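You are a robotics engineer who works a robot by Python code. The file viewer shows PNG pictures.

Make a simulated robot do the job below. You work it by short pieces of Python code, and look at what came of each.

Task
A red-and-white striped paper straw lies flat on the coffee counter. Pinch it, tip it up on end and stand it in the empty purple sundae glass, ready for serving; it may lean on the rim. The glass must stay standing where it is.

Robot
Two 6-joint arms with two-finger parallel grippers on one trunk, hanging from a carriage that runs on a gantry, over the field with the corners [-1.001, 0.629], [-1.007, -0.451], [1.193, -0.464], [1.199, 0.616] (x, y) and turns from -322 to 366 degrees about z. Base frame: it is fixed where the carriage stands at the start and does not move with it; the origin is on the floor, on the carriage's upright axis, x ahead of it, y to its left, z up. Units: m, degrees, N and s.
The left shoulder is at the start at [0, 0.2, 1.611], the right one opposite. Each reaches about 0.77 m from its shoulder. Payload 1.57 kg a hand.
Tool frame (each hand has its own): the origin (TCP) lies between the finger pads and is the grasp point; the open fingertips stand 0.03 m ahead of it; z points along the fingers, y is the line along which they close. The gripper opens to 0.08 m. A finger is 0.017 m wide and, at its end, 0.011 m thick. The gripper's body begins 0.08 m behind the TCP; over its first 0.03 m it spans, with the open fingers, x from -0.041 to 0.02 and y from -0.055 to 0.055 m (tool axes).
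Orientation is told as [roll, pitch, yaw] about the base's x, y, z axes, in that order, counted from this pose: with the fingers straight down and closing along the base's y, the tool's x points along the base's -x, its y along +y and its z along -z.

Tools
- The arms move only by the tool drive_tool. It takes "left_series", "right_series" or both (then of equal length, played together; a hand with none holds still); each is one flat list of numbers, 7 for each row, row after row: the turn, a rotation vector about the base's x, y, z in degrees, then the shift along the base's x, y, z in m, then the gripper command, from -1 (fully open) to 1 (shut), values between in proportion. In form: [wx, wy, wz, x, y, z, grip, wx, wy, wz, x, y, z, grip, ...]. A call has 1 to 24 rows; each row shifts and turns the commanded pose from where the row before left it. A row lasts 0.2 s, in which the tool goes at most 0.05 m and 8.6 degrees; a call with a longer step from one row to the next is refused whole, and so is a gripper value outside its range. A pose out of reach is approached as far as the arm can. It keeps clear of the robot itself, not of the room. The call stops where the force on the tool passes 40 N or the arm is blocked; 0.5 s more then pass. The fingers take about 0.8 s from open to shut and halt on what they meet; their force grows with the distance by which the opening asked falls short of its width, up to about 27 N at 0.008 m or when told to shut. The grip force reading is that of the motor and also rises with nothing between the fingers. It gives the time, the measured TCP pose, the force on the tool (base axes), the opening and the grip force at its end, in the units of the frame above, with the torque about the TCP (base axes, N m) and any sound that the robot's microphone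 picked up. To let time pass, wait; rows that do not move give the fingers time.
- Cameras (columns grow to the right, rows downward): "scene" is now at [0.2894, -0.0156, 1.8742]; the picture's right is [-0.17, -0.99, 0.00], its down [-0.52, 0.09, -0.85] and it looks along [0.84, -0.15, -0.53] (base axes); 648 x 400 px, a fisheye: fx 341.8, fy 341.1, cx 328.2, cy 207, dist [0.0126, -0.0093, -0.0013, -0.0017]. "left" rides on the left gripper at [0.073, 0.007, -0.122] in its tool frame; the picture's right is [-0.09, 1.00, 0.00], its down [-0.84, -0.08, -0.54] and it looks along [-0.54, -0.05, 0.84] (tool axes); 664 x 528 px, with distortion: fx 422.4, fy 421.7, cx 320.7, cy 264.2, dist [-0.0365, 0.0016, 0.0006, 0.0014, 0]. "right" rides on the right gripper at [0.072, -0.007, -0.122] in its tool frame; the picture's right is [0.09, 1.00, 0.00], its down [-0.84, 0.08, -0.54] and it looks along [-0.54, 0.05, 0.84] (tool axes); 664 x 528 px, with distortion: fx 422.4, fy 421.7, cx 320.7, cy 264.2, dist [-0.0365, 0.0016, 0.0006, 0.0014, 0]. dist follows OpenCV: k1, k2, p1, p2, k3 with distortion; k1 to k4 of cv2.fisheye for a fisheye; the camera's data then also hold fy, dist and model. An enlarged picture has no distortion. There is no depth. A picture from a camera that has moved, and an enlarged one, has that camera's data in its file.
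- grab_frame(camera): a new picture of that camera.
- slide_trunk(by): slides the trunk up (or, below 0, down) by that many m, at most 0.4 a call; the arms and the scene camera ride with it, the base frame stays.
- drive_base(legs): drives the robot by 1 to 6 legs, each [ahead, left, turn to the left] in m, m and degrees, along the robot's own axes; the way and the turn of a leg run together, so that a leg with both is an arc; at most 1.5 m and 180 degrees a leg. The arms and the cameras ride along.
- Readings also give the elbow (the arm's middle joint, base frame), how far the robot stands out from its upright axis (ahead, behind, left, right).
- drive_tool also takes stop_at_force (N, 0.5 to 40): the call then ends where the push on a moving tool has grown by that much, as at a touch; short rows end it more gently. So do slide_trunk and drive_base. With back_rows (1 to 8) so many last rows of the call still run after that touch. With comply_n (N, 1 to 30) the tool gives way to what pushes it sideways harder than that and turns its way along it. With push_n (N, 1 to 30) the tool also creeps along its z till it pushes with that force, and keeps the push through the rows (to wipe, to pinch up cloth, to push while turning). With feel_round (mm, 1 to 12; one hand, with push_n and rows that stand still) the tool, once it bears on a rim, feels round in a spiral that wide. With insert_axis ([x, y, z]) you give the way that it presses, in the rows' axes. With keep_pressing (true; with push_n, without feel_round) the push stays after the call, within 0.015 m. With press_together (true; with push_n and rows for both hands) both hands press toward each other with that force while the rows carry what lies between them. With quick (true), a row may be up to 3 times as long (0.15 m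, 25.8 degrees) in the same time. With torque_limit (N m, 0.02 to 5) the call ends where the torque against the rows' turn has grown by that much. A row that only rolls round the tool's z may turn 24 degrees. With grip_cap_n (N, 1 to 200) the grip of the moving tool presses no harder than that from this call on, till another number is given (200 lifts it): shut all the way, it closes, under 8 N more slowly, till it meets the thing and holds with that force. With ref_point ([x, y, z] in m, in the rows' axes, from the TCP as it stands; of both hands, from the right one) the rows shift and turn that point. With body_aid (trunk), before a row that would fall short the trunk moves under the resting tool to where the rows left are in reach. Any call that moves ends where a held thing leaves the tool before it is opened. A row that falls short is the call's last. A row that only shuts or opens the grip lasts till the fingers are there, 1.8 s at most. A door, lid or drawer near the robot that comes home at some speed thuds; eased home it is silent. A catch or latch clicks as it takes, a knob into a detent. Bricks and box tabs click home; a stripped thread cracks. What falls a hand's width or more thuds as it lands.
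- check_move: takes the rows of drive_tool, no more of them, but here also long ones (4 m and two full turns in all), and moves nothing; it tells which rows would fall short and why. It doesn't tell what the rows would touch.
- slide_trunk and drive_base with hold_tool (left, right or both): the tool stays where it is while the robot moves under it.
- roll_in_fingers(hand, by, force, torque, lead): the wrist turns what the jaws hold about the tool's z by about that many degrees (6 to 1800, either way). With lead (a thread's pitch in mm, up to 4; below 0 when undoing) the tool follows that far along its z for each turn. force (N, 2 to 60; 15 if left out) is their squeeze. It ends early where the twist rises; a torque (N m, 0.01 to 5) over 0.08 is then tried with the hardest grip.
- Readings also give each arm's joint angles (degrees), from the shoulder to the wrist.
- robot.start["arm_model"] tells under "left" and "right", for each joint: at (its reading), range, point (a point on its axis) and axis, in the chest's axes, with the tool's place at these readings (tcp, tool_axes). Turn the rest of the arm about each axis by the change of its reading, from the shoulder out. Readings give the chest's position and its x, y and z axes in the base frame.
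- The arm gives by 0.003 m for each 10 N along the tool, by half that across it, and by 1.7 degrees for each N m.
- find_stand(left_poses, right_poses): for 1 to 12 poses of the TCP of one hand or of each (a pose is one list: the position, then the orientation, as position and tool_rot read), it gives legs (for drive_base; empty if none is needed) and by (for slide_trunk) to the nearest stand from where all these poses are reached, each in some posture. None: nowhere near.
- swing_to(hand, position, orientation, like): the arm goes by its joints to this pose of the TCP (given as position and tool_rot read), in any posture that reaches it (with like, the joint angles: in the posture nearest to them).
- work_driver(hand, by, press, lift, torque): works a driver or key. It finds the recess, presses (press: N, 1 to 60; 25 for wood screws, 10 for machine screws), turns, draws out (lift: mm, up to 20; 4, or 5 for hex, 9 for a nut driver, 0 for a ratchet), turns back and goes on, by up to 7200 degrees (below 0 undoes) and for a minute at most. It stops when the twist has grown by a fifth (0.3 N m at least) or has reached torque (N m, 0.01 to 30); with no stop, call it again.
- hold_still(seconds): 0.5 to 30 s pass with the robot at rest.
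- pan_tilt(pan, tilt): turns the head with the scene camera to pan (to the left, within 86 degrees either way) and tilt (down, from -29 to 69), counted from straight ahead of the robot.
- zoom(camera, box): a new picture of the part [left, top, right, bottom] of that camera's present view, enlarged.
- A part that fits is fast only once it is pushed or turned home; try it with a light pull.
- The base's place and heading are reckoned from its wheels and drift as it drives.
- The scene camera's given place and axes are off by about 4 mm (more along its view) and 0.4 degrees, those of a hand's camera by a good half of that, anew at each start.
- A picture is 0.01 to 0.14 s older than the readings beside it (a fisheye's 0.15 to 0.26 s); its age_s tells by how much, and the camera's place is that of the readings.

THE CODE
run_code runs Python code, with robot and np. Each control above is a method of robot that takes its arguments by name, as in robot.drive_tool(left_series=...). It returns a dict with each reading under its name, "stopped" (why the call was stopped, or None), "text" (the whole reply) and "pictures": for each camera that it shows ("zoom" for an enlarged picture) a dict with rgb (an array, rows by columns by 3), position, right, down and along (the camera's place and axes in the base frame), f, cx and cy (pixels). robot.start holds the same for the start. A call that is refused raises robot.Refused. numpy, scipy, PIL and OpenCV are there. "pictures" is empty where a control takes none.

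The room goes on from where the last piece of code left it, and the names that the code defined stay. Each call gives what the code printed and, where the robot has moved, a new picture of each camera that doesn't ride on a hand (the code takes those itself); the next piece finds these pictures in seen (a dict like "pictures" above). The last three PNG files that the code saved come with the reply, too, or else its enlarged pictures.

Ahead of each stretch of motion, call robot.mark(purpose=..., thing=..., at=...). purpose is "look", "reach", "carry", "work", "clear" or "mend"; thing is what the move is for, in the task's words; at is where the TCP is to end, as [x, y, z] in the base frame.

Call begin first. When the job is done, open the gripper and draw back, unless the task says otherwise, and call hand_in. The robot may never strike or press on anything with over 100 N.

Request:
begin()

```text
The code runs in /workdir/runs/start0.
time: 0.0
left_position: [0.2298, 0.1991, 1.0006]
left_tool_rot: [-0.1, -28.8, 0.0]
left_force: [-0.4, 0.5, -0.1]
left_moment: [-0.03, 0.0, 0.02]
left_grip_width: 0.0798
left_gripper_force: 0.1
left_joint angles: [0.0, -22.2, 0.0, 89.7, 0.0, -38.9, 0.0]
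left_elbow: [-0.0825, 0.2005, 1.3168]
right_position: [0.335, -0.0199, 0.9993]
right_tool_rot: [0.0, 0.0, 0.0]
right_force: [-0.9, -0.2, -0.6]
right_moment: [-0.01, -0.02, 0.0]
right_grip_width: 0.0798
right_gripper_force: 0.1
right_joint angles: [-28.1, 36.5, 0.0, 18.5, 0.0, -55.0, 28.1]
right_elbow: [0.1805, -0.1013, 1.3864]
trunk travel left (down, up): [-0.61, 0.026]
robot x, y, heading: [0.0004, -0.0024, -0.0]
stands out: [0.385, 0.142, 0.263, 0.285]
chest position: [0.0001, 0.0002, 1.6113]
chest axes: [[1.0, 0.0, 0.0], [0.0, 1.0, 0.0], [0.0, 0.0, 1.0]]
head pan, tilt: [-9.9, 31.7]
at 0 s; pictures: scene
```

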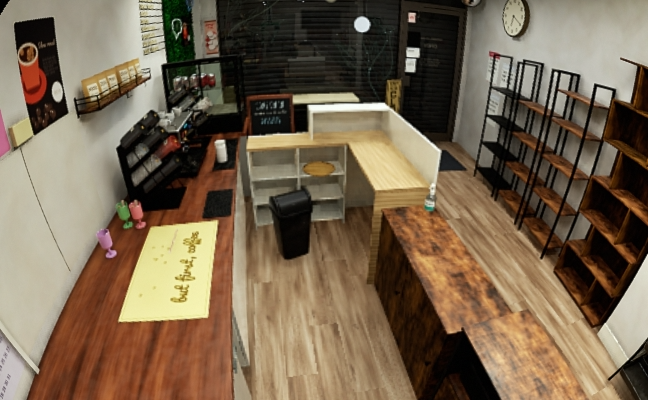

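```python
print(robot.start.keys())
print(robot.start['arm_model'])
r=robot.zoom(camera="scene", box=[70,180,250,330])
p=r['pictures']['zoom']
print({k:v for k,v in p.items() if k!='rgb'}, p['rgb'].shape)
print({k:v for k,v in robot.start['pictures']['scene'].items() if k!='rgb'})
```

```text
dict_keys(['stopped', 'text', 'time', 'left_position', 'left_tool_rot', 'left_force', 'left_moment', 'left_grip_width', 'left_gripper_force', 'left_joint angles', 'left_elbow', 'right_position', 'right_tool_rot', 'right_force', 'right_moment', 'right_grip_width', 'right_gripper_force', 'right_joint angles', 'right_elbow', 'trunk travel left (down, up)', 'robot x, y, heading', 'stands out', 'chest position', 'chest axes', 'head pan, tilt', 'pictures', 'arm_model'])
{'left': {'at': [0.02, -22.16, 0.0, 89.74, -0.04, -38.9, 0.03], 'range': [[-107.0, 107.0], [-66.0, 124.0], [0.0, 0.0], [2.0, 147.0], [-164.0, 164.0], [-55.0, 115.0], [-172.0, 172.0]], 'point': [[0.0, 0.1996, 0.0952], [0.0, 0.1996, 0.0], [-0.0343, 0.1996, -0.0841], [-0.0833, 0.1995, -0.2931], [-0.0265, 0.1996, -0.3527], [0.1213, 0.1996, -0.4137], [0.1549, 0.1997, -0.4751]], 'axis': [[0.0, 0.0, 1.0], [0.0003, -1.0, 0.0], [0.0, 0.0, 0.0], [0.0003, -1.0, 0.0], [-0.9244, -0.0003, 0.3814], [0.0, -1.0, -0.0007], [-0.4799, -0.0006, 0.8773]], 'slides': [False, False, False, False, False, False, False], 'tcp': [0.2293, 0.1997, -0.6111], 'tool_axes': [[-0.8773, -0.0001, -0.4799], [-0.0004, 1.0, 0.0005], [0.4799, 0.0006, -0.8773]]}, 'right': {'at': [-28.13, 36.5, 0.0, 18.5, 0.0, -55.0, 28.12], 'range': [[-107.0, 107.0], [-66.0, 124.0], [0.0, 0.0], [2.0, 147.0], [-164.0, 164.0], [-55.0, 115.0], [-172.0, 172.0]], 'point': [[0.0, -0.1996, 0.0952], [0.0, -0.1996, 0.0], [0.0477, -0.1741, -0.073], [0.1826, -0.102, -0.2236], [0.22, -0.082,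 -0.2941], [0.3355, -0.0202, -0.3858], [0.3355, -0.0202, -0.4558]], 'axis': [[0.0, 0.0, -1.0], [0.4714, -0.8819, 0.0], [0.0, 0.0, 0.0], [0.4714, -0.8819, 0.0], [0.7224, 0.3862, -0.5735], [0.4714, -0.8819, 0.0], [0.0, 0.0, -1.0]], 'slides': [False, False, False, False, False, False, False], 'tcp': [0.3355, -0.0202, -0.6108], 'tool_axes': [[-1.0, -0.0001, 0.0], [-0.0001, 1.0, 0.0], [0.0, 0.0, -1.0]]}}
{'position': array([ 0.2894, -0.0156,  1.8742]), 'right': array([-0.1718, -0.9851,  0.    ]), 'down': array([-0.5176,  0.0902, -0.8508]), 'along': array([ 0.8382, -0.1461, -0.5254]), 'f': 850.7, 'cx': 846.2, 'cy': 163.7, 'age_s': 0.22} (648, 648, 3)
{'position': array([ 0.2894, -0.0156,  1.8742]), 'right': array([-0.1718, -0.9851,  0.    ]), 'down': array([-0.5176,  0.0902, -0.8508]), 'along': array([ 0.8382, -0.1461, -0.5254]), 'f': 341.8, 'cx': 328.2, 'cy': 207.0, 'fy': 341.1, 'dist': array([ 0.0126, -0.0093, -0.0013, -0.0017]), 'model': 'fisheye', 'age_s': 0.22}
at 0 s; pictures: 002_zoom.png
```

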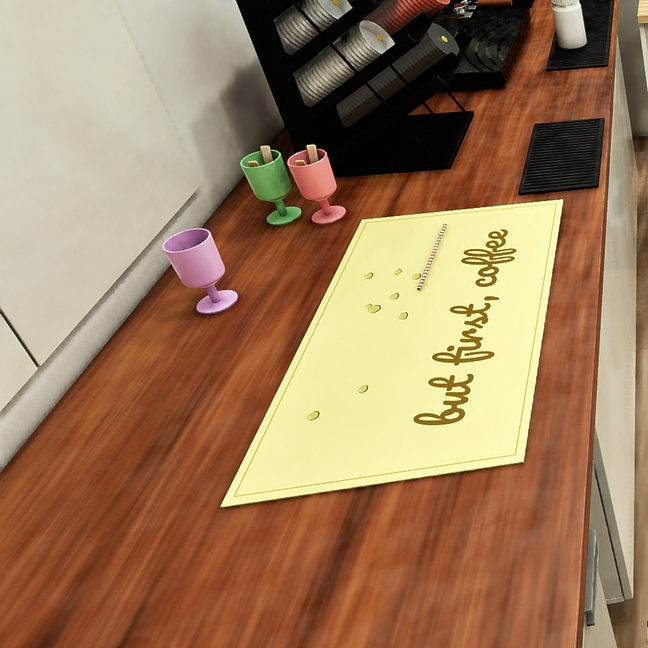

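```python
from PIL import Image
import cv2
def save(p,n): Image.fromarray(p['rgb']).save(n)
def meta(p): return {k:v for k,v in p.items() if k!='rgb'}
S0=robot.start['pictures']['scene']
Z0=p
L0=robot.grab_frame(camera='left')['pictures']['left']; save(L0,'L0.png')
R0=robot.grab_frame(camera='right')['pictures']['right']; save(R0,'R0.png')
print(meta(L0),meta(R0))
Image.fromarray(S0['rgb']).resize((1296,800),Image.LANCZOS).save('S0.png')
```

```text
{'position': array([0.1073, 0.2069, 1.0713]), 'right': array([0.0792, 0.9959, 0.0442]), 'down': array([ 0.4729, -0.0765,  0.8778]), 'along': array([ 0.8775, -0.0486, -0.4771]), 'f': 422.4, 'cx': 320.7, 'cy': 264.2, 'fy': 421.7, 'dist': array([-0.0365,  0.0016,  0.0006,  0.0014,  0.    ]), 'model': 'radial', 'age_s': 0.044} {'position': array([ 0.2628, -0.0276,  1.1217]), 'right': array([-0.0918,  0.9957, -0.0015]), 'down': array([0.8365, 0.0779, 0.5424]), 'along': array([ 0.5402,  0.0485, -0.8401]), 'f': 422.4, 'cx': 320.7, 'cy': 264.2, 'fy': 421.7, 'dist': array([-0.0365,  0.0016,  0.0006,  0.0014,  0.    ]), 'model': 'radial', 'age_s': 0.034}
at 0 s; pictures: L0.png, R0.png, S0.png
```

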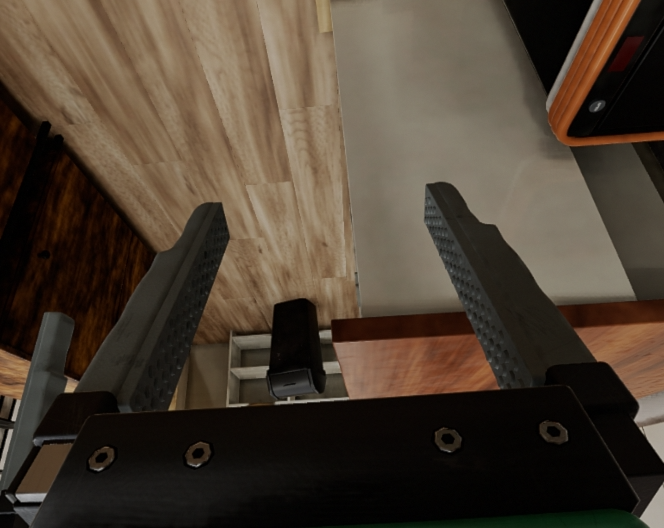

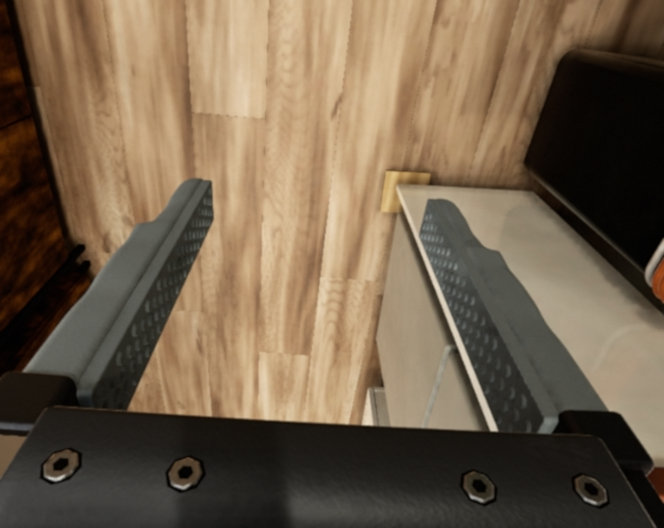

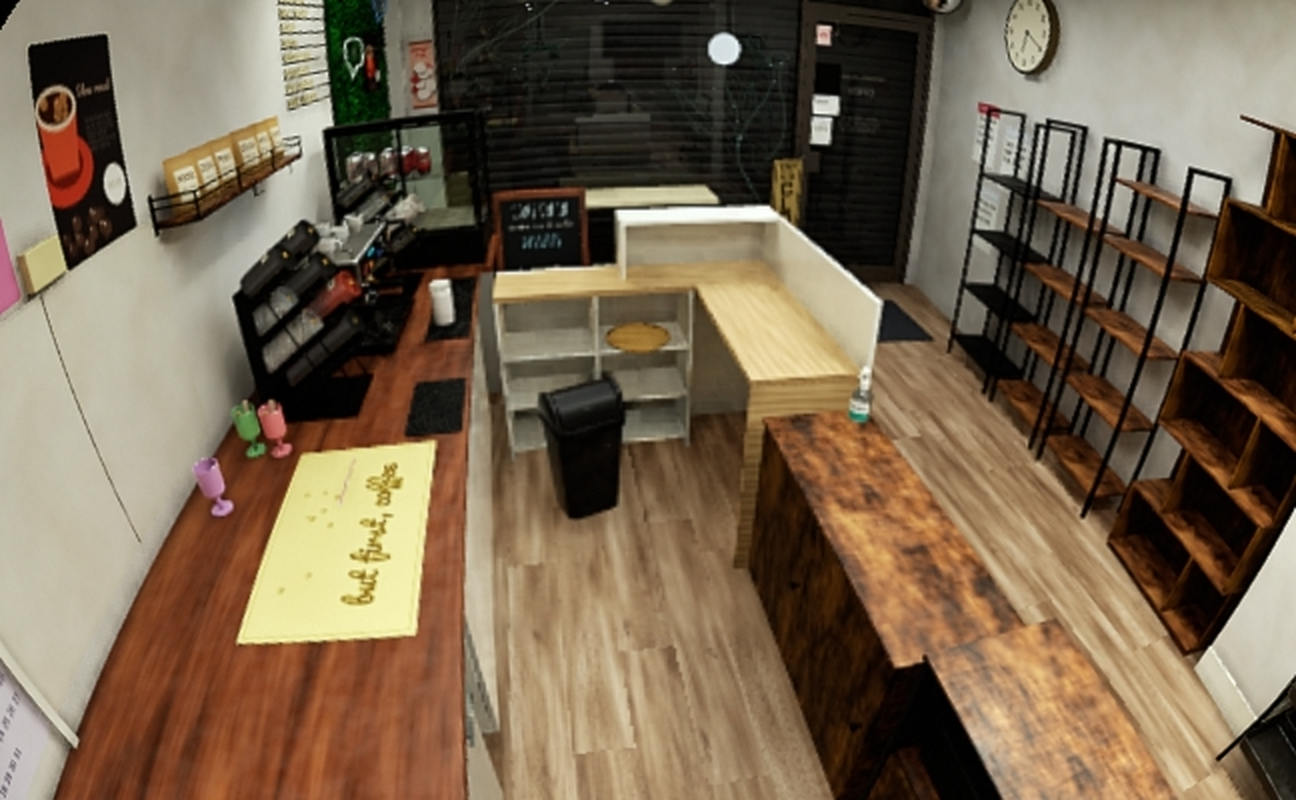

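```python
def ray(p,u,v):
    K=np.array([[p['f'],0,p['cx']],[0,p.get('fy',p['f']),p['cy']],[0,0,1]])
    pt=np.array([[[u,v]]],float)
    m=p.get('model')
    if m=='fisheye': x,y=cv2.fisheye.undistortPoints(pt,K,np.array(p['dist']))[0,0]
    elif m=='radial': x,y=cv2.undistortPoints(pt,K,np.array(p['dist']))[0,0]
    else: x,y=(u-p['cx'])/p['f'],(v-p['cy'])/p['f']
    d=x*p['right']+y*p['down']+p['along']
    return np.array(p['position']),d/np.linalg.norm(d)
def onz(p,u,v,z):
    o,d=ray(p,u,v); return o+d*(z-o[2])/d[2]
def proj(p,P):
    P=np.atleast_2d(P)-p['position']
    c=np.stack([P@p['right'],P@p['down'],P@p['along']],1)
    K=np.array([[p['f'],0,p['cx']],[0,p.get('fy',p['f']),p['cy']],[0,0,1]])
    m=p.get('model')
    if m=='fisheye': return cv2.fisheye.projectPoints(c[:,None],np.zeros(3),np.zeros(3),K,np.array(p['dist']))[0][:,0]
    return cv2.projectPoints(c,np.zeros(3),np.zeros(3),K,np.array(p['dist']) if m else None)[0][:,0]
def tri(rays):
    A=np.zeros((3,3));b=np.zeros(3)
    for o,d in rays:
        M=np.eye(3)-np.outer(d,d);A+=M;b+=M@o
    P=np.linalg.solve(A,b)
    return P,[np.linalg.norm(np.cross(P-o,d)) for o,d in rays]
np.set_printoptions(precision=4,suppress=True)
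for z in [0.8,0.85,0.9,0.95,1.0]:
    print(z,'edge',onz(Z0,583,640,z),onz(Z0,609,160,z),'corner',onz(L0,333,342,z),onz(L0,349,397,z),onz(L0,660,324,z))
    print('   straw',onz(Z0,419,290,z),onz(Z0,445,224,z),'glass',onz(Z0,217,302,z))
r=robot.zoom(camera="scene", box=[150,215,200,265]);Zs=r['pictures']['zoom']
r=robot.zoom(camera="scene", box=[85,195,155,265]);Zg=r['pictures']['zoom']
```

```text
0.8 edge [0.9345 0.2087 0.8   ] [2.1186 0.2483 0.8   ] corner [0.9436 0.1777 0.8   ] [1.5298 0.1987 0.8   ] [0.9809 0.8615 0.8   ]
   straw [1.6865 0.581  0.8   ] [1.908  0.5802 0.8   ] glass [1.7155 0.9509 0.8   ]
0.85 edge [0.9044 0.1983 0.85  ] [2.0334 0.236  0.85  ] corner [0.7895 0.1831 0.85  ] [1.2676 0.2002 0.85  ] [0.8199 0.7408 0.85  ]
   straw [1.6215 0.5533 0.85  ] [1.8326 0.5525 0.85  ] glass [1.6491 0.9059 0.85  ]
0.9 edge [0.8744 0.1878 0.9   ] [1.9483 0.2238 0.9   ] corner [0.6354 0.1885 0.9   ] [1.0055 0.2017 0.9   ] [0.6589 0.6202 0.9   ]
   straw [1.5565 0.5255 0.9   ] [1.7573 0.5248 0.9   ] glass [1.5827 0.8609 0.9   ]
0.95 edge [0.8444 0.1774 0.95  ] [1.8631 0.2115 0.95  ] corner [0.4812 0.1939 0.95  ] [0.7433 0.2032 0.95  ] [0.4979 0.4996 0.95  ]
   straw [1.4914 0.4977 0.95  ] [1.682 0.497 0.95 ] glass [1.5163 0.8159 0.95  ]
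1.0 edge [0.8144 0.1669 1.    ] [1.778  0.1992 1.    ] corner [0.3271 0.1992 1.    ] [0.4811 0.2047 1.    ] [0.3369 0.3789 1.    ]
   straw [1.4264 0.47   1.    ] [1.6066 0.4693 1.    ] glass [1.4499 0.7709 1.    ]
at 0 s; pictures: 005_zoom.png, 006_zoom.png
```

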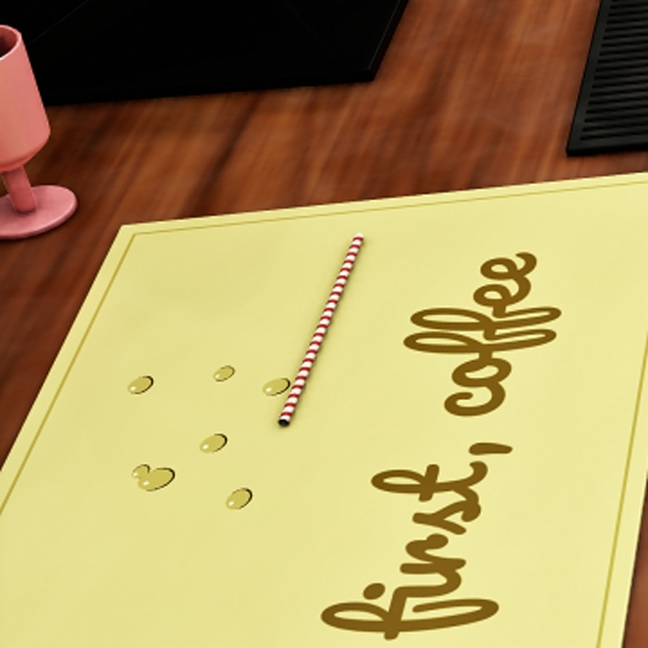

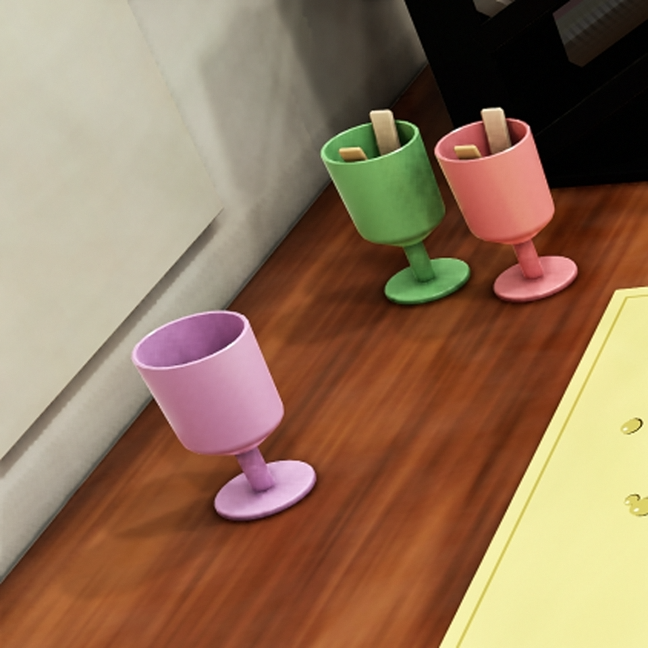

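```python
from scipy.spatial.transform import Rotation as Rot
from scipy.optimize import least_squares
zc=0.9
a=onz(Zs,283.5,423,zc+.004);b=onz(Zs,360,237,zc+.004)
print(a,b,np.linalg.norm(a-b),meta(Zs))
print('dia',11.5/Zs['f']*((a-Zs['position'])@Zs['along']))
g=onz(Zg,265,489,zc+.004);print('glass',g)
for h in [0.12,0.14,0.15,0.16]: print(h,onz(Zg,190,341,zc+h),np.linalg.norm(onz(Zg,132,358,zc+h)-onz(Zg,249,323,zc+h)))
print('green',onz(Zg,427,279,zc),'pink',onz(Zg,535,277,zc))
print('wall',onz(Zg,0,583,zc),onz(Zg,300,222,zc),onz(Zg,430,65,zc))
def ony(p,u,v,y):
    o,d=ray(p,u,v); return o+d*(y-o[1])/d[1]
print('box',ony(S0,20,133,1.0),'shelf',ony(S0,77,115,1.02),'cups',onz(S0,142,211,zc),onz(S0,180,208,zc))
for hand in ['left','right']:
    poses=[[1.70,0.53,0.93,0,0,0],[1.70,0.53,1.0,0,0,0],[1.57,0.84,1.25,0,-85,45],[1.57,0.84,1.1,0,-75,45]]
    r=robot.find_stand(**{hand+'_poses':poses}); print(hand,r['text'])
r=robot.zoom(camera='right',box=[120,150,280,310])
```

```text
[1.5535 0.5243 0.904 ] [1.7519 0.5216 0.904 ] 0.19835607858668672 {'position': array([ 0.2894, -0.0156,  1.8742]), 'right': array([-0.1718, -0.9851,  0.    ]), 'down': array([-0.5176,  0.0902, -0.8508]), 'along': array([ 0.8382, -0.1461, -0.5254]), 'f': 2417.3, 'cx': 1498.3, 'cy': 66.3, 'age_s': 0.22}
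dia 0.0070906660820505615
glass [1.5773 0.857  0.904 ]
0.12 [1.5998 0.8722 1.02  ] 0.06731045506389982
0.14 [1.5692 0.8514 1.04  ] 0.0657344668863325
0.15 [1.5538 0.841  1.05  ] 0.0649464727975487
0.16 [1.5385 0.8306 1.06  ] 0.06415847870876527
green [1.8432 0.8459 0.9   ] pink [1.831  0.7597 0.9   ]
wall [1.509  0.9936 0.9   ] [1.9531 0.9851 0.9   ] [2.2309 0.9802 0.9   ]
box [1.4188 1.     1.6326] shelf [1.9371 1.02   1.5438] cups [1.9877 0.8014 0.9   ] [1.9792 0.5549 0.9   ]
left legs: None
by: None
right legs: None
by: None
at 0 s; pictures: scene, 009_zoom.png
```

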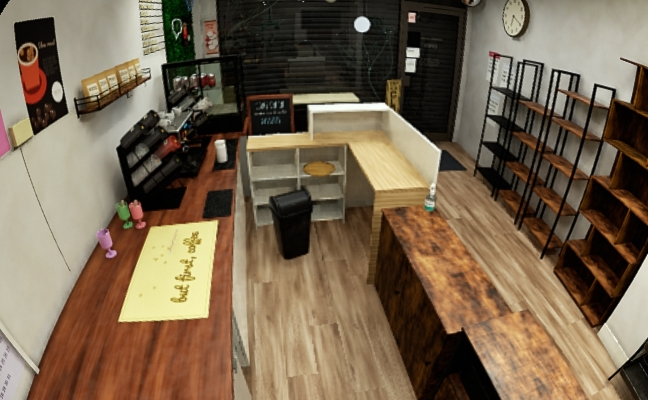

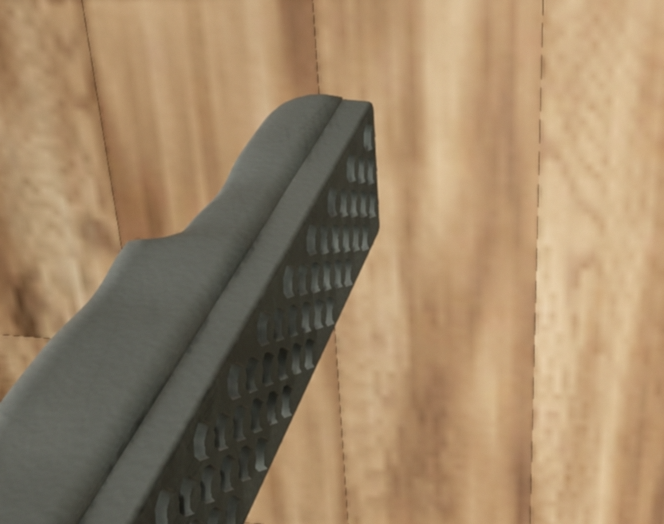

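```python
for hand in ['left','right']:
    for ps in [[1.70,0.53,0.93,0,0,0],[1.60,0.53,0.93,0,0,0],[1.60,0.53,0.93,0,-30,0],[1.57,0.84,1.25,0,-85,45],[1.57,0.84,1.1,0,-75,45]]:
        r=robot.find_stand(**{hand+'_poses':[ps]}); print(hand,ps,r['text'].replace('\n',' '))
AM=robot.start['arm_model']
T0=np.diag([-1.,1,-1])
def Rtool(rpy): return Rot.from_euler('xyz',rpy,degrees=True).as_matrix()@T0
def rpy_of(R): return Rot.from_matrix(R@T0).as_euler('xyz',degrees=True)
def fk(hand,q,pts=False):
    m=AM[hand];R=np.eye(3);t=np.zeros(3);P=[]
    for i in range(7):
        ax=np.array(m['axis'][i]);pt=np.array(m['point'][i])
        P.append(R@pt+t)
        if np.linalg.norm(ax)<.5: continue
        Ri=Rot.from_rotvec(ax/np.linalg.norm(ax)*np.radians(q[i]-m['at'][i])).as_matrix()
        t=t+R@(pt-Ri@pt);R=R@Ri
    out=(R@np.array(m['tcp'])+t,R@np.array(m['tool_axes']).T)
    return out+(np.array(P),) if pts else out
def ik(hand,P,R,chest,hd,q0=None):
    Rc=Rot.from_euler('z',hd,degrees=True).as_matrix()
    Pl=Rc.T@(np.array(P)-chest);Rl=Rc.T@R
    idx=[0,1,3,4,5,6];rg=np.array(AM[hand]['range'])[idx]
    q0=np.array(AM[hand]['at'] if q0 is None else q0,float)
    def f(x):
        q=np.zeros(7);q[idx]=x;p,r=fk(hand,q)
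        return np.r_[(p-Pl),0.2*Rot.from_matrix(r@Rl.T).as_rotvec()]
    s=least_squares(f,np.clip(q0[idx],rg[:,0]+.1,rg[:,1]-.1),bounds=(rg[:,0],rg[:,1]))
    q=np.zeros(7);q[idx]=s.x
    return q,np.linalg.norm(s.fun)
print(fk('left',AM['left']['at'])[1],Rtool([-0.1,-28.8,0]))
for cz in [1.6,1.55,1.52,1.5,1.45]:
    print(cz);q=None
    for ps in [[1.70,0.52,1.05,0,0,0],[1.70,0.52,0.93,0,0,0],[1.70,0.52,1.0,0,0,0],[1.57,0.84,1.22,0,-88,50],[1.57,0.84,1.1,0,-75,50]]:
        q,e=ik('right',ps[:3],Rtool(ps[3:]),np.array([1.17,0.5,cz]),50,q);print(ps,q.round(0),round(e,4))
```

```text
left [1.7, 0.53, 0.93, 0, 0, 0] legs: None by: None
left [1.6, 0.53, 0.93, 0, 0, 0] legs: None by: None
left [1.6, 0.53, 0.93, 0, -30, 0] legs: [[1.1984, 0.525, 0.0]] by: -0.3
left [1.57, 0.84, 1.25, 0, -85, 45] legs: [[1.05, 0.3, 0.0]] by: -0.2
left [1.57, 0.84, 1.1, 0, -75, 45] legs: [[1.125, 0.3, 0.0]] by: -0.2
right [1.7, 0.53, 0.93, 0, 0, 0] legs: None by: None
right [1.6, 0.53, 0.93, 0, 0, 0] legs: None by: None
right [1.6, 0.53, 0.93, 0, -30, 0] legs: [[1.1984, 0.525, 0.0]] by: -0.3
right [1.57, 0.84, 1.25, 0, -85, 45] legs: [[1.125, 0.6, 0.0]] by: -0.2
right [1.57, 0.84, 1.1, 0, -75, 45] legs: [[1.1242, 0.6138, 0.0]] by: -0.3
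[[-0.8773 -0.0004  0.4799]
 [-0.0001  1.      0.0006]
 [-0.4799  0.0005 -0.8773]] [[-0.8763  0.0008  0.4818]
 [ 0.      1.     -0.0017]
 [-0.4818 -0.0015 -0.8763]]
1.6
[1.7, 0.52, 1.05, 0, 0, 0] [ 29.  51.   0.   2.  -0. -55.  21.] 0.015
[1.7, 0.52, 0.93, 0, 0, 0] [ 29.  34.   0.  14.   0. -41.  21.] 0.0493
[1.7, 0.52, 1.0, 0, 0, 0] [ 29.  41.   0.  14.   0. -54.  21.] 0.0077
[1.57, 0.84, 1.22, 0, -88, 50] [-21.  11.   0.  67.  66.  23. -64.] 0.0
[1.57, 0.84, 1.1, 0, -75, 50] [-20.  30.   0.  14.  36.  35. -25.] 0.0028
1.55
[1.7, 0.52, 1.05, 0, 0, 0] [ 29.  53.   0.   2.   0. -55.  21.] 0.0523
[1.7, 0.52, 0.93, 0, 0, 0] [ 29.  39.   0.  14.   0. -50.  21.] 0.0187
[1.7, 0.52, 1.0, 0, 0, 0] [ 29.  51.   0.   2.  -0. -55.  21.] 0.015
[1.57, 0.84, 1.22, 0, -88, 50] [-24.  40.   0.   2.  31.  63. -20.] 0.0657
[1.57, 0.84, 1.1, 0, -75, 50] [-22.  37.   0.   2.  34.  45. -21.] 0.0263
1.52
[1.7, 0.52, 1.05, 0, 0, 0] [ 29.  55.   0.   2.   0. -55.  21.] 0.0756
[1.7, 0.52, 0.93, 0, 0, 0] [ 29.  42.   0.  14.   0. -55.  21.] 0.0025
[1.7, 0.52, 1.0, 0, 0, 0] [ 29.  52.   0.   2.   0. -55.  21.] 0.0367
[1.57, 0.84, 1.22, 0, -88, 50] [-24.  42.   0.   2.  33.  65. -22.] 0.0813
[1.57, 0.84, 1.1, 0, -75, 50] [-23.  38.   0.   2.  36.  47. -23.] 0.0444
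1.5
[1.7, 0.52, 1.05, 0, 0, 0] [ 29.  56.   0.   2.   0. -55.  21.] 0.091
[1.7, 0.52, 0.93, 0, 0, 0] [ 29.  49.   0.   2.  -0. -52.  21.] 0.0052
[1.7, 0.52, 1.0, 0, 0, 0] [ 29.  53.   0.   2.   0. -55.  21.] 0.0523
[1.57, 0.84, 1.22, 0, -88, 50] [-25.  44.   0.   2.  34.  67. -24.] 0.0913
[1.57, 0.84, 1.1, 0, -75, 50] [-24.  39.   0.   2.  38.  49. -25.] 0.0561
1.45
[1.7, 0.52, 1.05, 0, 0, 0] [ 29.  59.   0.   2.   0. -55.  21.] 0.1284
[1.7, 0.52, 0.93, 0, 0, 0] [ 29.  52.   0.   2.   0. -55.  21.] 0.0367
[1.7, 0.52, 1.0, 0, 0, 0] [ 29.  56.   0.   2.   0. -55.  21.] 0.091
[1.57, 0.84, 1.22, 0, -88, 50] [-21.  10.   0. 105. -40. -34.  35.] 0.0
[1.57, 0.84, 1.1, 0, -75, 50] [-20.   9.   0.  89. -41. -31.  42.] 0.0
at 0 s; pictures: scene
```

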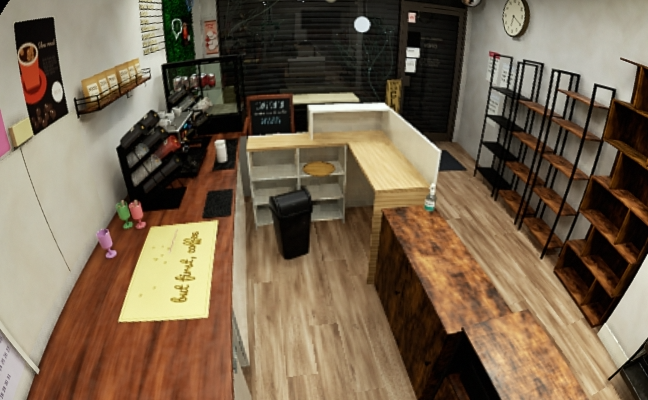

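```python
r=robot.zoom(camera='left',box=[524,300,664,440]);ZL=r['pictures']['zoom']
def Rplace(az,dip):
    # hand points along azimuth az, dip below level, camera on top
    z=np.array([np.cos(np.radians(az))*np.cos(np.radians(dip)),np.sin(np.radians(az))*np.cos(np.radians(dip)),-np.sin(np.radians(dip))])
    x=np.array([0,0,1.])-z*z[2];x/=np.linalg.norm(x)
    return np.stack([x,np.cross(z,x),z],1)
for bx,by,hd,cz in [(1.17,0.35,-30,1.611),(1.17,0.42,-30,1.611),(1.17,0.35,0,1.55)]:
  print(bx,by,hd,cz)
  ch=np.array([bx,by,cz])
  Rg=Rtool([0,-30,0]);tip=np.array([1.60,0.523,0.905])
  for d in [0.13,0.03]:
    q,e=ik('left',tip-d*Rg[:,2],Rg,ch,hd);print(' g',q.round(0),round(e,4))
  for az in [50,70,90]:
    for z,dip,back in [(1.21,22,0.02),(1.09,5,0.045)]:
      R=Rplace(az,dip);tip=np.array([1.577-back*np.cos(np.radians(az)),0.857-back*np.sin(np.radians(az)),z])
      best=min([ik('left',tip-0.03*R[:,2],R,ch,hd,[40,0,0,80,0,-30,s]) for s in (-150,150)],key=lambda t:t[1])
      print('  ',az,z,best[0].round(0),round(best[1],4))
```

```text
1.17 0.35 -30 1.611
 g [ 30. -18.   0.  91.   0. -43.  -0.] 0.0
 g [ 30.   4.   0.  43.   0. -17.  -0.] 0.0
   50 1.21 [  74.  -14.    0.  111.  -11.  -30. -168.] 0.0
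   50 1.09 [ 72.  -3.   0.  46.  12.  42. 172.] 0.0003
   70 1.21 [  53.   -6.    0.  104.  -56.  -55. -118.] 0.0
   70 1.09 [ 45.  15.   0.  18.  63.  67. 151.] 0.0
   90 1.21 [  53.   -1.    0.   92.  -66.  -55. -100.] 0.0574
   90 1.09 [ 37.  26.   0.  14.  88.  75. 140.] 0.03
1.17 0.42 -30 1.611
 g [  5. -15.   0.  89. -16. -47.  33.] 0.0
 g [ 11.   7.   0.  39. -30. -19.  45.] 0.0
   50 1.21 [  55.  -21.    0.  117.  -41.  -36. -136.] 0.0
   50 1.09 [  47.   -9.    0.   52. -135.  -51.  -29.] 0.0
   70 1.21 [  43.  -14.    0.  108.  -62.  -55. -108.] 0.0276
   70 1.09 [ 25.  11.   0.  26.  81.  77. 143.] 0.0
   90 1.21 [ 31.   7.   0.  89. 112.  91.  84.] 0.0
   90 1.09 [ 24.  25.   0.  14.  99.  84. 140.] 0.0297
1.17 0.35 0 1.55
 g [ -6.  -4.   0.  92.  -3. -55.   7.] 0.0107
 g [ -5.  15.   0.  46.  -5. -32.   8.] 0.0
   50 1.21 [  25.    1.    0.  112.  -31.  -51. -149.] 0.0
   50 1.09 [ 20.  -0.   0.  64.  58.  36. 130.] 0.0
   70 1.21 [  16.    6.    0.   98.  -57.  -55. -119.] 0.0348
   70 1.09 [  5.  20.   0.  34.  79.  67. 127.] 0.0
   90 1.21 [  16.   12.    0.   85.  -68.  -55. -102.] 0.0894
   90 1.09 [  2.  37.   0.  14.  94.  78. 129.] 0.0372
at 0 s; pictures: 022_zoom.png
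```

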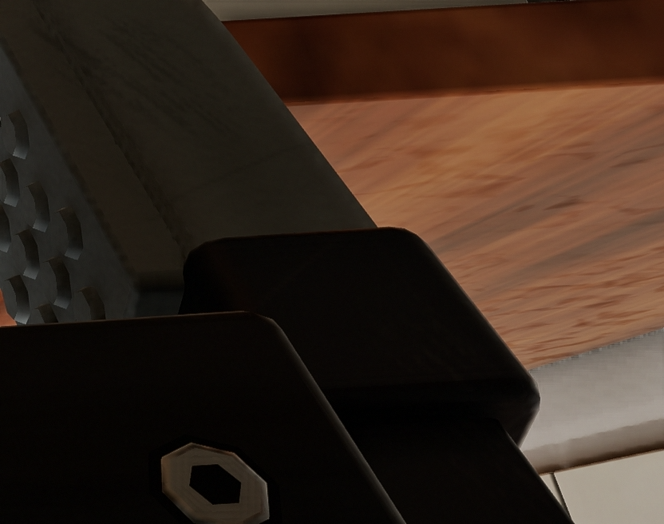

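```python
for z in [0.88,0.89,0.9,0.91,0.92]:
    print(z,onz(ZL,535,367,z),onz(ZL,660,336,z),'|',onz(Z0,0,472,z),onz(Zg,0,583,z),onz(Zg,430,65,z),onz(S0,35,375,z))
def ikf(hand,P,R,chest,hd,q0,n=40):
    # unbounded damped Newton from q0
    Rc=Rot.from_euler('z',hd,degrees=True).as_matrix()
    Pl=Rc.T@(np.array(P)-chest);Rl=Rc.T@R
    q=np.array(q0,float);m=AM[hand];idx=[0,1,3,4,5,6]
    for it in range(n):
        Rr=np.eye(3);t=np.zeros(3);A=[];O=[]
        for i in idx:
            ax=np.array(m['axis'][i]);ax=ax/np.linalg.norm(ax);pt=np.array(m['point'][i])
            A.append(Rr@ax);O.append(Rr@pt+t)
            Ri=cv2.Rodrigues(ax*np.radians(q[i]-m['at'][i]))[0]
            t=t+Rr@(pt-Ri@pt);Rr=Rr@Ri
        p=Rr@np.array(m['tcp'])+t;r=Rr@np.array(m['tool_axes']).T
        e=np.r_[Pl-p,0.2*cv2.Rodrigues(Rl@r.T)[0][:,0]]
        if np.linalg.norm(e)<1e-4:break
        A=np.array(A);O=np.array(O)
        J=np.r_[np.cross(A,p-O).T,0.2*A.T]
        dq=np.linalg.solve(J.T@J+1e-5*np.eye(6),J.T@e)
        dq*=min(1,0.3/np.abs(dq).max());q[idx]+=np.degrees(dq)
    return q,np.linalg.norm(e)
rg=np.array(AM['left']['range'],float);rg[3,0]=18
def margin(q): return np.delete(np.minimum(q-rg[:,0],rg[:,1]-q),2).min()
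res=[]
for by in [0.25,0.3,0.35,0.4,0.45,0.5]:
 for hd in [0,-15,-30]:
  for cz in [1.611,1.56,1.51]:
    ch=np.array([1.17,by,cz]);qs=[];ok=True
    Rg=Rtool([0,-30,0]);tip=np.array([1.595,0.523,0.905]);q=AM['left']['at']
    for d in [0.10,0.03]:
        q,e=ikf('left',tip-d*Rg[:,2],Rg,ch,hd,q);qs.append(q);ok&=e<1e-3
    if not ok or min(map(margin,qs))<0: continue
    for az in [20,30,40,50,60,70,80]:
        q2=list(qs);q=[30,0,0,100,-30,-40,-140];ok=True
        for z,dip,back in [(1.215,24,0.02),(1.10,10,0.04)]:
            R=Rplace(az,dip);tip=np.array([1.577-back*np.cos(np.radians(az)),0.857-back*np.sin(np.radians(az)),z])
            q,e=ikf('left',tip-0.03*R[:,2],R,ch,hd,q);q2.append(q);ok&=e<1e-3
            q=q.copy();q[4]=-110;q[6]=-60
        if ok: res.append((min(map(margin,q2)),by,hd,cz,az,np.array(q2).round(0)))
res.sort(key=lambda t:-t[0])
for t in res[:8]: print(t[:5]);print(t[5])
```

```text
0.88 [1.4375 1.0488 0.88  ] [1.3238 1.0718 0.88  ] | [1.269  1.0176 0.88  ] [1.534  1.0143 0.88  ] [2.2708 1.0007 0.88  ] [0.8619 1.0218 0.88  ]
0.89 [1.368  1.0048 0.89  ] [1.2602 1.0266 0.89  ] | [1.2592 1.0073 0.89  ] [1.5215 1.0039 0.89  ] [2.2508 0.9904 0.89  ] [0.8562 1.0113 0.89  ]
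0.9 [1.2985 0.9608 0.9   ] [1.1966 0.9814 0.9   ] | [1.2493 0.9969 0.9   ] [1.509  0.9936 0.9   ] [2.2309 0.9802 0.9   ] [0.8504 1.0009 0.9   ]
0.91 [1.2289 0.9168 0.91  ] [1.133  0.9362 0.91  ] | [1.2395 0.9865 0.91  ] [1.4965 0.9832 0.91  ] [2.211 0.97  0.91 ] [0.8447 0.9905 0.91  ]
0.92 [1.1594 0.8728 0.92  ] [1.0694 0.891  0.92  ] | [1.2296 0.9761 0.92  ] [1.484  0.9728 0.92  ] [2.191  0.9598 0.92  ] [0.8389 0.98   0.92  ]
(np.float64(15.866551764458812), 0.4, -30, 1.611, 50)
[[  13.  -13.    0.   80.  -13.  -39.   25.]
 [  16.    4.    0.   42.  -22.  -19.   34.]
 [  62.  -19.    0.  118.  -28.  -38. -150.]
 [  57.  -13.    0.   68. -135.  -33.  -36.]]
(np.float64(15.827364594854266), 0.3, -30, 1.611, 60)
[[  47.  -13.    0.   80.   14.  -39.  -26.]
 [  44.    4.    0.   42.   22.  -19.  -34.]
 [  72.   -5.    0.  106.  -26.  -39. -152.]
 [  69.    1.    0.   54. -139.  -32.  -33.]]
(np.float64(11.251403729884998), 0.25, -30, 1.611, 70)
[[  62.   -9.    0.   77.   22.  -44.  -45.]
 [  57.    9.    0.   35.   38.  -21.  -60.]
 [  72.    5.    0.   95.  -39.  -44. -137.]
 [  68.   15.    0.   33. -129.  -43.  -35.]]
(np.float64(10.94232708443701), 0.35, -30, 1.611, 60)
[[  30.  -14.    0.   81.    0.  -37.   -0.]
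 [  30.    3.    0.   45.    0.  -17.   -0.]
 [  62.  -11.    0.  111.  -37.  -44. -139.]
 [  57.   -5.    0.   60. -122.  -39.  -45.]]
(np.float64(7.065589014681052), 0.25, -30, 1.611, 60)
[[  62.   -9.    0.   77.   22.  -44.  -45.]
 [  57.    9.    0.   35.   38.  -21.  -60.]
 [  80.    2.    0.   98.  -16.  -36. -163.]
 [  78.    9.    0.   42. -157.  -30.  -18.]]
(np.float64(6.846165661283557), 0.45, -30, 1.611, 50)
[[  -2.   -9.    0.   77.  -22.  -44.   44.]
 [   3.    9.    0.   35.  -38.  -21.   60.]
 [  46.  -23.    0.  121.  -46.  -46. -129.]
 [  35.  -16.    0.   69. -112.  -48.  -50.]]
(np.float64(6.318596060963472), 0.45, -30, 1.611, 40)
[[  -2.   -9.    0.   77.  -22.  -44.   44.]
 [   3.    9.    0.   35.  -38.  -21.   60.]
 [  62.  -26.    0.  123.  -14.  -32. -165.]
 [  59.  -19.    0.   72. -158.  -29.  -18.]]
(np.float64(5.215576916054289), 0.3, -30, 1.611, 70)
[[  47.  -13.    0.   80.   14.  -39.  -26.]
 [  44.    4.    0.   42.   22.  -19.  -34.]
 [  64.   -1.    0.  102.  -45.  -50. -130.]
 [  58.    7.    0.   45. -115.  -47.  -47.]]
at 0 s; pictures: none, as the robot has not moved
```

```python
robot.mark(purpose="reach",thing="red-and-white striped paper straw",at=[1.474,0.408,1.0])
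r=robot.drive_base(legs=[[0.975,0.295,0],[0.181,0.107,-30]]);print(r['text'])
if not r['stopped']:
    robot.mark(purpose="look",thing="straw and purple sundae glass",at=list(r['left_position']))
    r=robot.pan_tilt(pan=84,tilt=58);print(r['text'])
```

```text
time: 6.9
left_position: [1.4684, 0.4237, 0.999]
left_tool_rot: [-0.1, -28.7, -29.7]
left_force: [0.0, -0.6, 0.1]
left_moment: [0.0, 0.01, -0.04]
left_grip_width: 0.0798
left_gripper_force: 0.1
left_joint angles: [0.0, -22.2, 0.0, 89.7, -0.1, -38.9, 0.0]
left_elbow: [1.1957, 0.5788, 1.3156]
right_position: [1.4501, 0.1786, 0.999]
right_tool_rot: [0.0, 0.0, -29.6]
right_force: [1.0, 0.2, -0.4]
right_moment: [-0.04, 0.02, -0.01]
right_grip_width: 0.0798
right_gripper_force: 0.1
right_joint angles: [-28.1, 36.5, 0.0, 18.5, 0.0, -55.0, 28.1]
right_elbow: [1.278, 0.1832, 1.3888]
trunk travel left (down, up): [-0.61, 0.026]
robot x, y, heading: [1.1692, 0.3656, -29.4]
stands out: [0.385, 0.141, 0.263, 0.285]
chest position: [1.17, 0.3626, 1.6101]
chest axes: [[0.869, -0.4948, 0.0], [0.4948, 0.869, 0.0], [0.0, 0.0, 1.0]]
head pan, tilt: [-9.9, 31.7]
time: 9.0
left_position: [1.4689, 0.4236, 0.999]
left_tool_rot: [-0.1, -28.7, -29.7]
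left_force: [0.3, 0.8, -0.2]
left_moment: [0.0, 0.02, 0.02]
left_grip_width: 0.0798
left_gripper_force: 0.1
left_joint angles: [0.0, -22.2, 0.0, 89.7, 0.0, -38.9, 0.0]
left_elbow: [1.1973, 0.5767, 1.318]
right_position: [1.4505, 0.1785, 0.9991]
right_tool_rot: [0.0, 0.0, -29.7]
right_force: [-0.6, 0.7, 0.2]
right_moment: [-0.02, 0.02, 0.01]
right_grip_width: 0.0798
right_gripper_force: 0.1
right_joint angles: [-28.1, 36.5, 0.0, 18.5, 0.0, -55.0, 28.1]
right_elbow: [1.278, 0.1832, 1.3888]
trunk travel left (down, up): [-0.61, 0.026]
robot x, y, heading: [1.1697, 0.3657, -29.4]
stands out: [0.385, 0.142, 0.263, 0.285]
chest position: [1.1704, 0.3627, 1.6101]
chest axes: [[0.8688, -0.4951, 0.0], [0.4951, 0.8688, 0.0], [0.0, 0.0, 1.0]]
head pan, tilt: [83.9, 58.0]
at 9 s; pictures: scene
```

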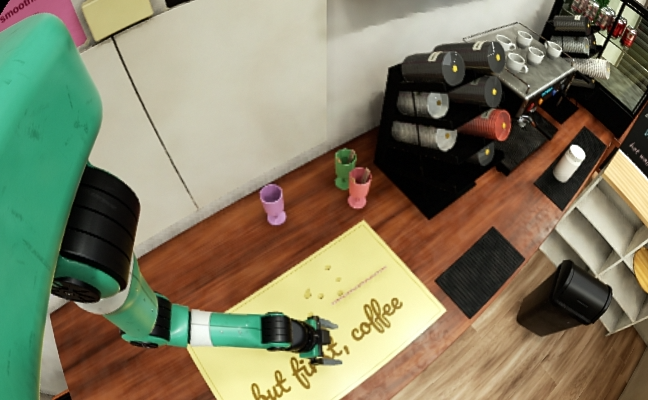

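```python
st=r
S1=seen['scene']
Zs1=robot.zoom(camera="scene", box=[320,245,400,325])['pictures']['zoom'];save(Zs1,'Zs1.png')
Zg1=robot.zoom(camera="scene", box=[240,170,310,240])['pictures']['zoom'];save(Zg1,'Zg1.png')
L1=robot.grab_frame(camera='left')['pictures']['left']; save(L1,'L1.png')
print(meta(Zs1),meta(L1))
```

```text
{'position': array([1.3847, 0.3198, 1.8367]), 'right': array([ 0.8118, -0.584 ,  0.    ]), 'down': array([-0.4953, -0.6885, -0.5297]), 'along': array([ 0.3093,  0.43  , -0.8482]), 'f': 2417.3, 'cx': 85.7, 'cy': -252.9, 'age_s': 0.204} {'position': array([1.365 , 0.4889, 1.073 ]), 'right': array([0.5617, 0.8261, 0.045 ]), 'down': array([ 0.3743, -0.3024,  0.8766]), 'along': array([ 0.7378, -0.4756, -0.4791]), 'f': 422.4, 'cx': 320.7, 'cy': 264.2, 'fy': 421.7, 'dist': array([-0.0365,  0.0016,  0.0006,  0.0014,  0.    ]), 'model': 'radial', 'age_s': 0.029}
at 9 s; pictures: Zs1.png, Zg1.png, L1.png
```

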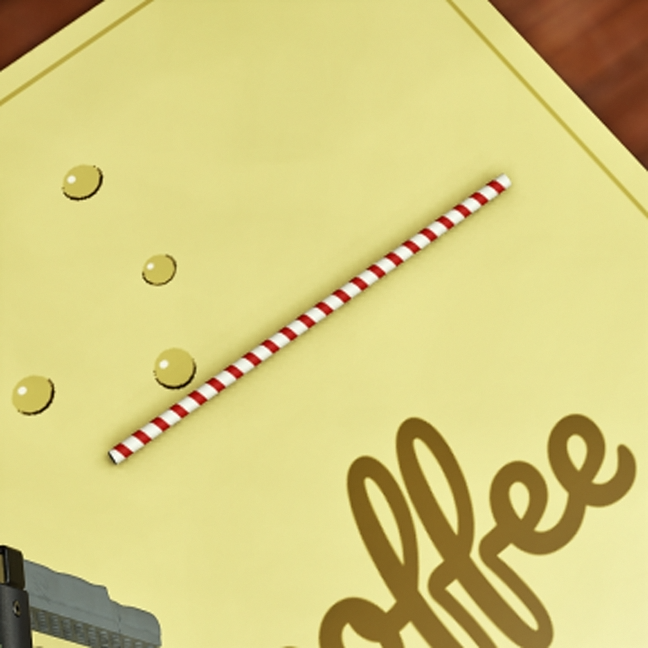

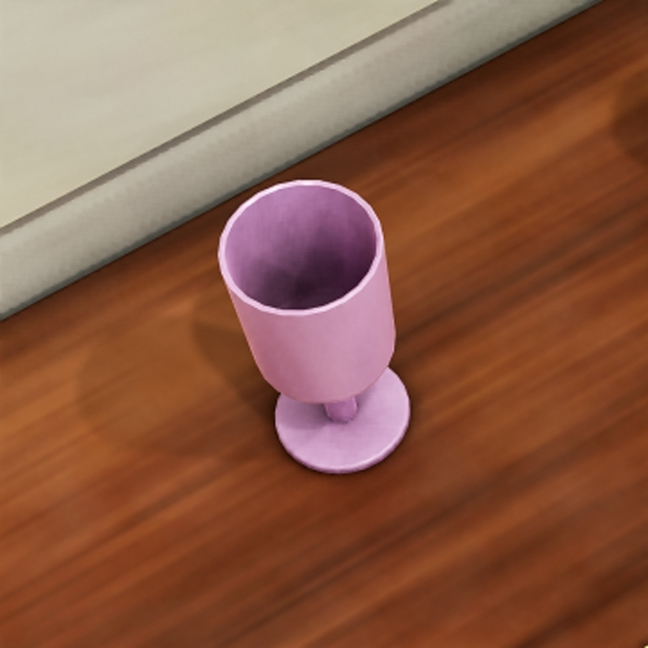

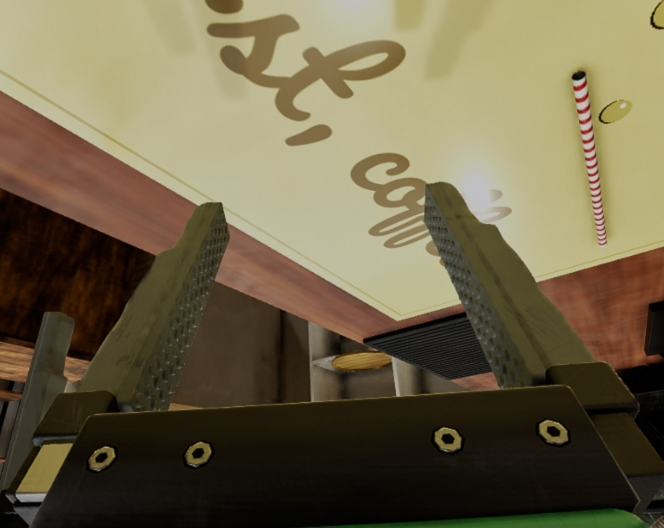

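```python
A,e=tri([ray(Zs1,112,458),ray(L1,578.5,75.5)]);print(A,e)
B,e=tri([ray(Zs1,508,180),ray(L1,602.5,244)]);print(B,e,np.linalg.norm(A-B))
print(tri([ray(Zs1,175,369),ray(L1,615.5,111.5)]))
for z in [0.89,0.895,0.9]:
    print(z,onz(Zs1,112,458,z),onz(Zs1,508,180,z),onz(L1,578.5,75.5,z),onz(L1,602.5,244,z))
print('dia',15.5/Zs1['f']*((A-Zs1['position'])@Zs1['along']))
print('foot',onz(Zg1,342.5,414,0.896))
for z in [1.01,1.02,1.03,1.04]: print(z,onz(Zg1,301.5,247,z),np.linalg.norm(onz(Zg1,219,252,z)-onz(Zg1,384,242,z)))
Zl1=robot.zoom(camera="left", box=[500,60,664,260])['pictures']['zoom']
```

```text
[1.5445 0.5241 0.9063] [np.float64(0.0006561141539511011), np.float64(0.0006561141539512782)]
[1.7432 0.5224 0.9039] [np.float64(0.00016920345732081136), np.float64(0.0001692034573206448)] 0.1987197683582392
(array([1.5857, 0.5389, 0.9026]), [np.float64(0.0003560858592586057), np.float64(0.00035608585925863404)])
0.89 [1.5473 0.5283 0.89  ] [1.7485 0.5253 0.89  ] [1.5618 0.5268 0.89  ] [1.7743 0.5254 0.89  ]
0.895 [1.5465 0.5272 0.895 ] [1.7466 0.5242 0.895 ] [1.5565 0.5258 0.895 ] [1.7631 0.5244 0.895 ]
0.9 [1.5456 0.5261 0.9   ] [1.7447 0.5231 0.9   ] [1.5511 0.5247 0.9   ] [1.752  0.5234 0.9   ]
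dia 0.005940595313688948
foot [1.5709 0.8601 0.896 ]
1.01 [1.5759 0.873  1.01  ] 0.06787871198897365
1.02 [1.5736 0.8663 1.02  ] 0.06705763164557257
1.03 [1.5713 0.8596 1.03  ] 0.0662365513021713
1.04 [1.569  0.8529 1.04  ] 0.06541547095877022
at 9 s; pictures: 029_zoom.png
```

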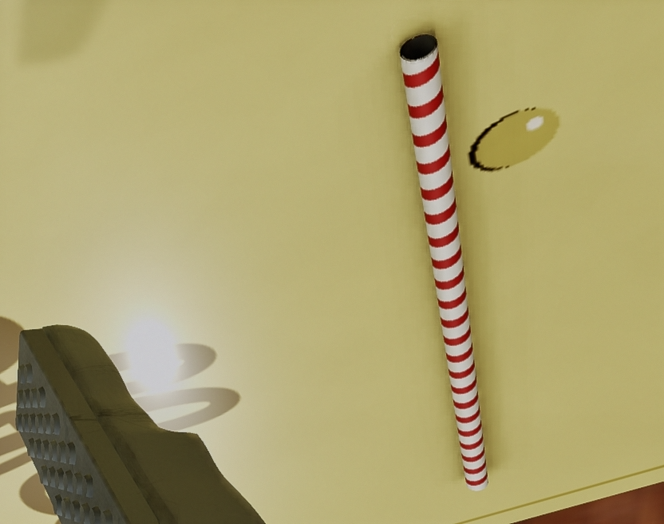

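```python
def pose(r): return np.array(r['left_position']),Rtool(r['left_tool_rot'])
def rows_from(P0,R0,poses,grips):
    out=[]
    for (P,R),g in zip(poses,grips):
        out+=list(Rot.from_matrix(R@R0.T).as_rotvec(degrees=True))+list(P-P0)+[g];P0,R0=P,R
    return [float(x) for x in out]
def slerp(R0,R1,s): return Rot.from_rotvec(s*Rot.from_matrix(R1@R0.T).as_rotvec()).as_matrix()@R0
def ease(n): 
    t=np.arange(1,n+1)/n; return t*t*(3-2*t)
u=(B-A);u[2]=0;u/=np.linalg.norm(u);yaw=np.degrees(np.arctan2(u[1],u[0]))
Rg=Rtool([0,-28,yaw]);cor=np.array([0.0085,0,0.03])
G=A+0.057*u;G[2]=0.902
Pg=G-Rg@cor
Ppre=Pg+np.array([-0.01,0,0.03])
P0,R0_=pose(st)
ss=ease(7)
poses=[(P0+(Ppre-P0)*np.array([s,s,s*s]),slerp(R0_,Rg,s)) for s in ss]
rows=rows_from(P0,R0_,poses,[-1+1.35*s for s in ss])
c=robot.check_move(left_series=rows);print(c['text'],Pg,Ppre)
```

```text
every row is in reach [1.5949 0.5237 0.9325] [1.5849 0.5237 0.9625]
at 9 s; pictures: scene
```

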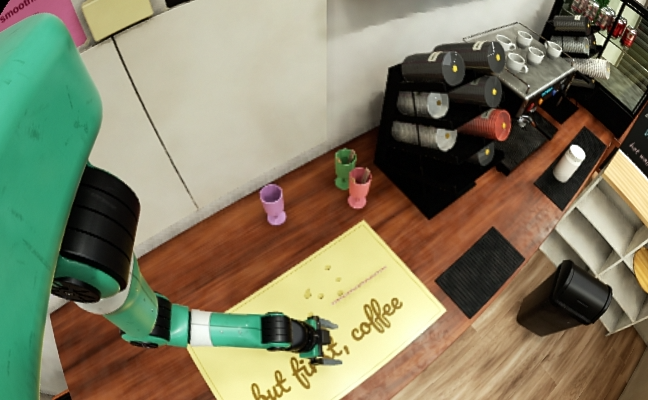

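```python
robot.mark(purpose="reach",thing="red-and-white striped paper straw",at=[float(x) for x in Pg])
st=robot.drive_tool(left_series=rows);print(st['text'])
L2=robot.grab_frame(camera='left')['pictures']['left']; save(L2,'L2.png')
print(proj(L2,[A,B]))
Zl2=robot.zoom(camera="left", box=[180,20,480,340])['pictures']['zoom'];save(Zl2,'Zl2.png');print(proj(Zl2,[A,B]))
```

```text
time: 11.0
left_position: [1.5856, 0.5222, 0.9653]
left_tool_rot: [-0.1, -28.0, -0.2]
left_force: [0.0, 0.1, 0.1]
left_moment: [0.0, -0.01, 0.0]
left_grip_width: 0.0256
left_gripper_force: 0.1
left_joint angles: [26.4, -2.3, 0.0, 63.3, -2.2, -33.0, 4.5]
left_elbow: [1.2917, 0.5319, 1.3062]
right_position: [1.4505, 0.1785, 0.999]
right_tool_rot: [0.0, 0.0, -29.7]
right_force: [-0.8, -0.6, 0.1]
right_moment: [-0.02, 0.02, -0.02]
right_grip_width: 0.0798
right_gripper_force: 0.0
right_joint angles: [-28.1, 36.5, 0.0, 18.4, 0.0, -54.9, 28.1]
right_elbow: [1.2797, 0.183, 1.3862]
left joints allow a turn about the tool's z of: [170.0, -160.0]
trunk travel left (down, up): [-0.61, 0.026]
robot x, y, heading: [1.1697, 0.3657, -29.4]
stands out: [0.385, 0.094, 0.376, 0.285]
chest position: [1.1704, 0.3627, 1.6101]
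chest axes: [[0.8688, -0.4951, 0.0], [0.4951, 0.8688, 0.0], [0.0, 0.0, 1.0]]
head pan, tilt: [84.0, 58.0]
[[305.3217  32.7448]
 [334.7688 289.0229]]
[[291.9789  23.336 ]
 [339.9144 440.6728]]
at 11 s; pictures: scene, L2.png, Zl2.png
```

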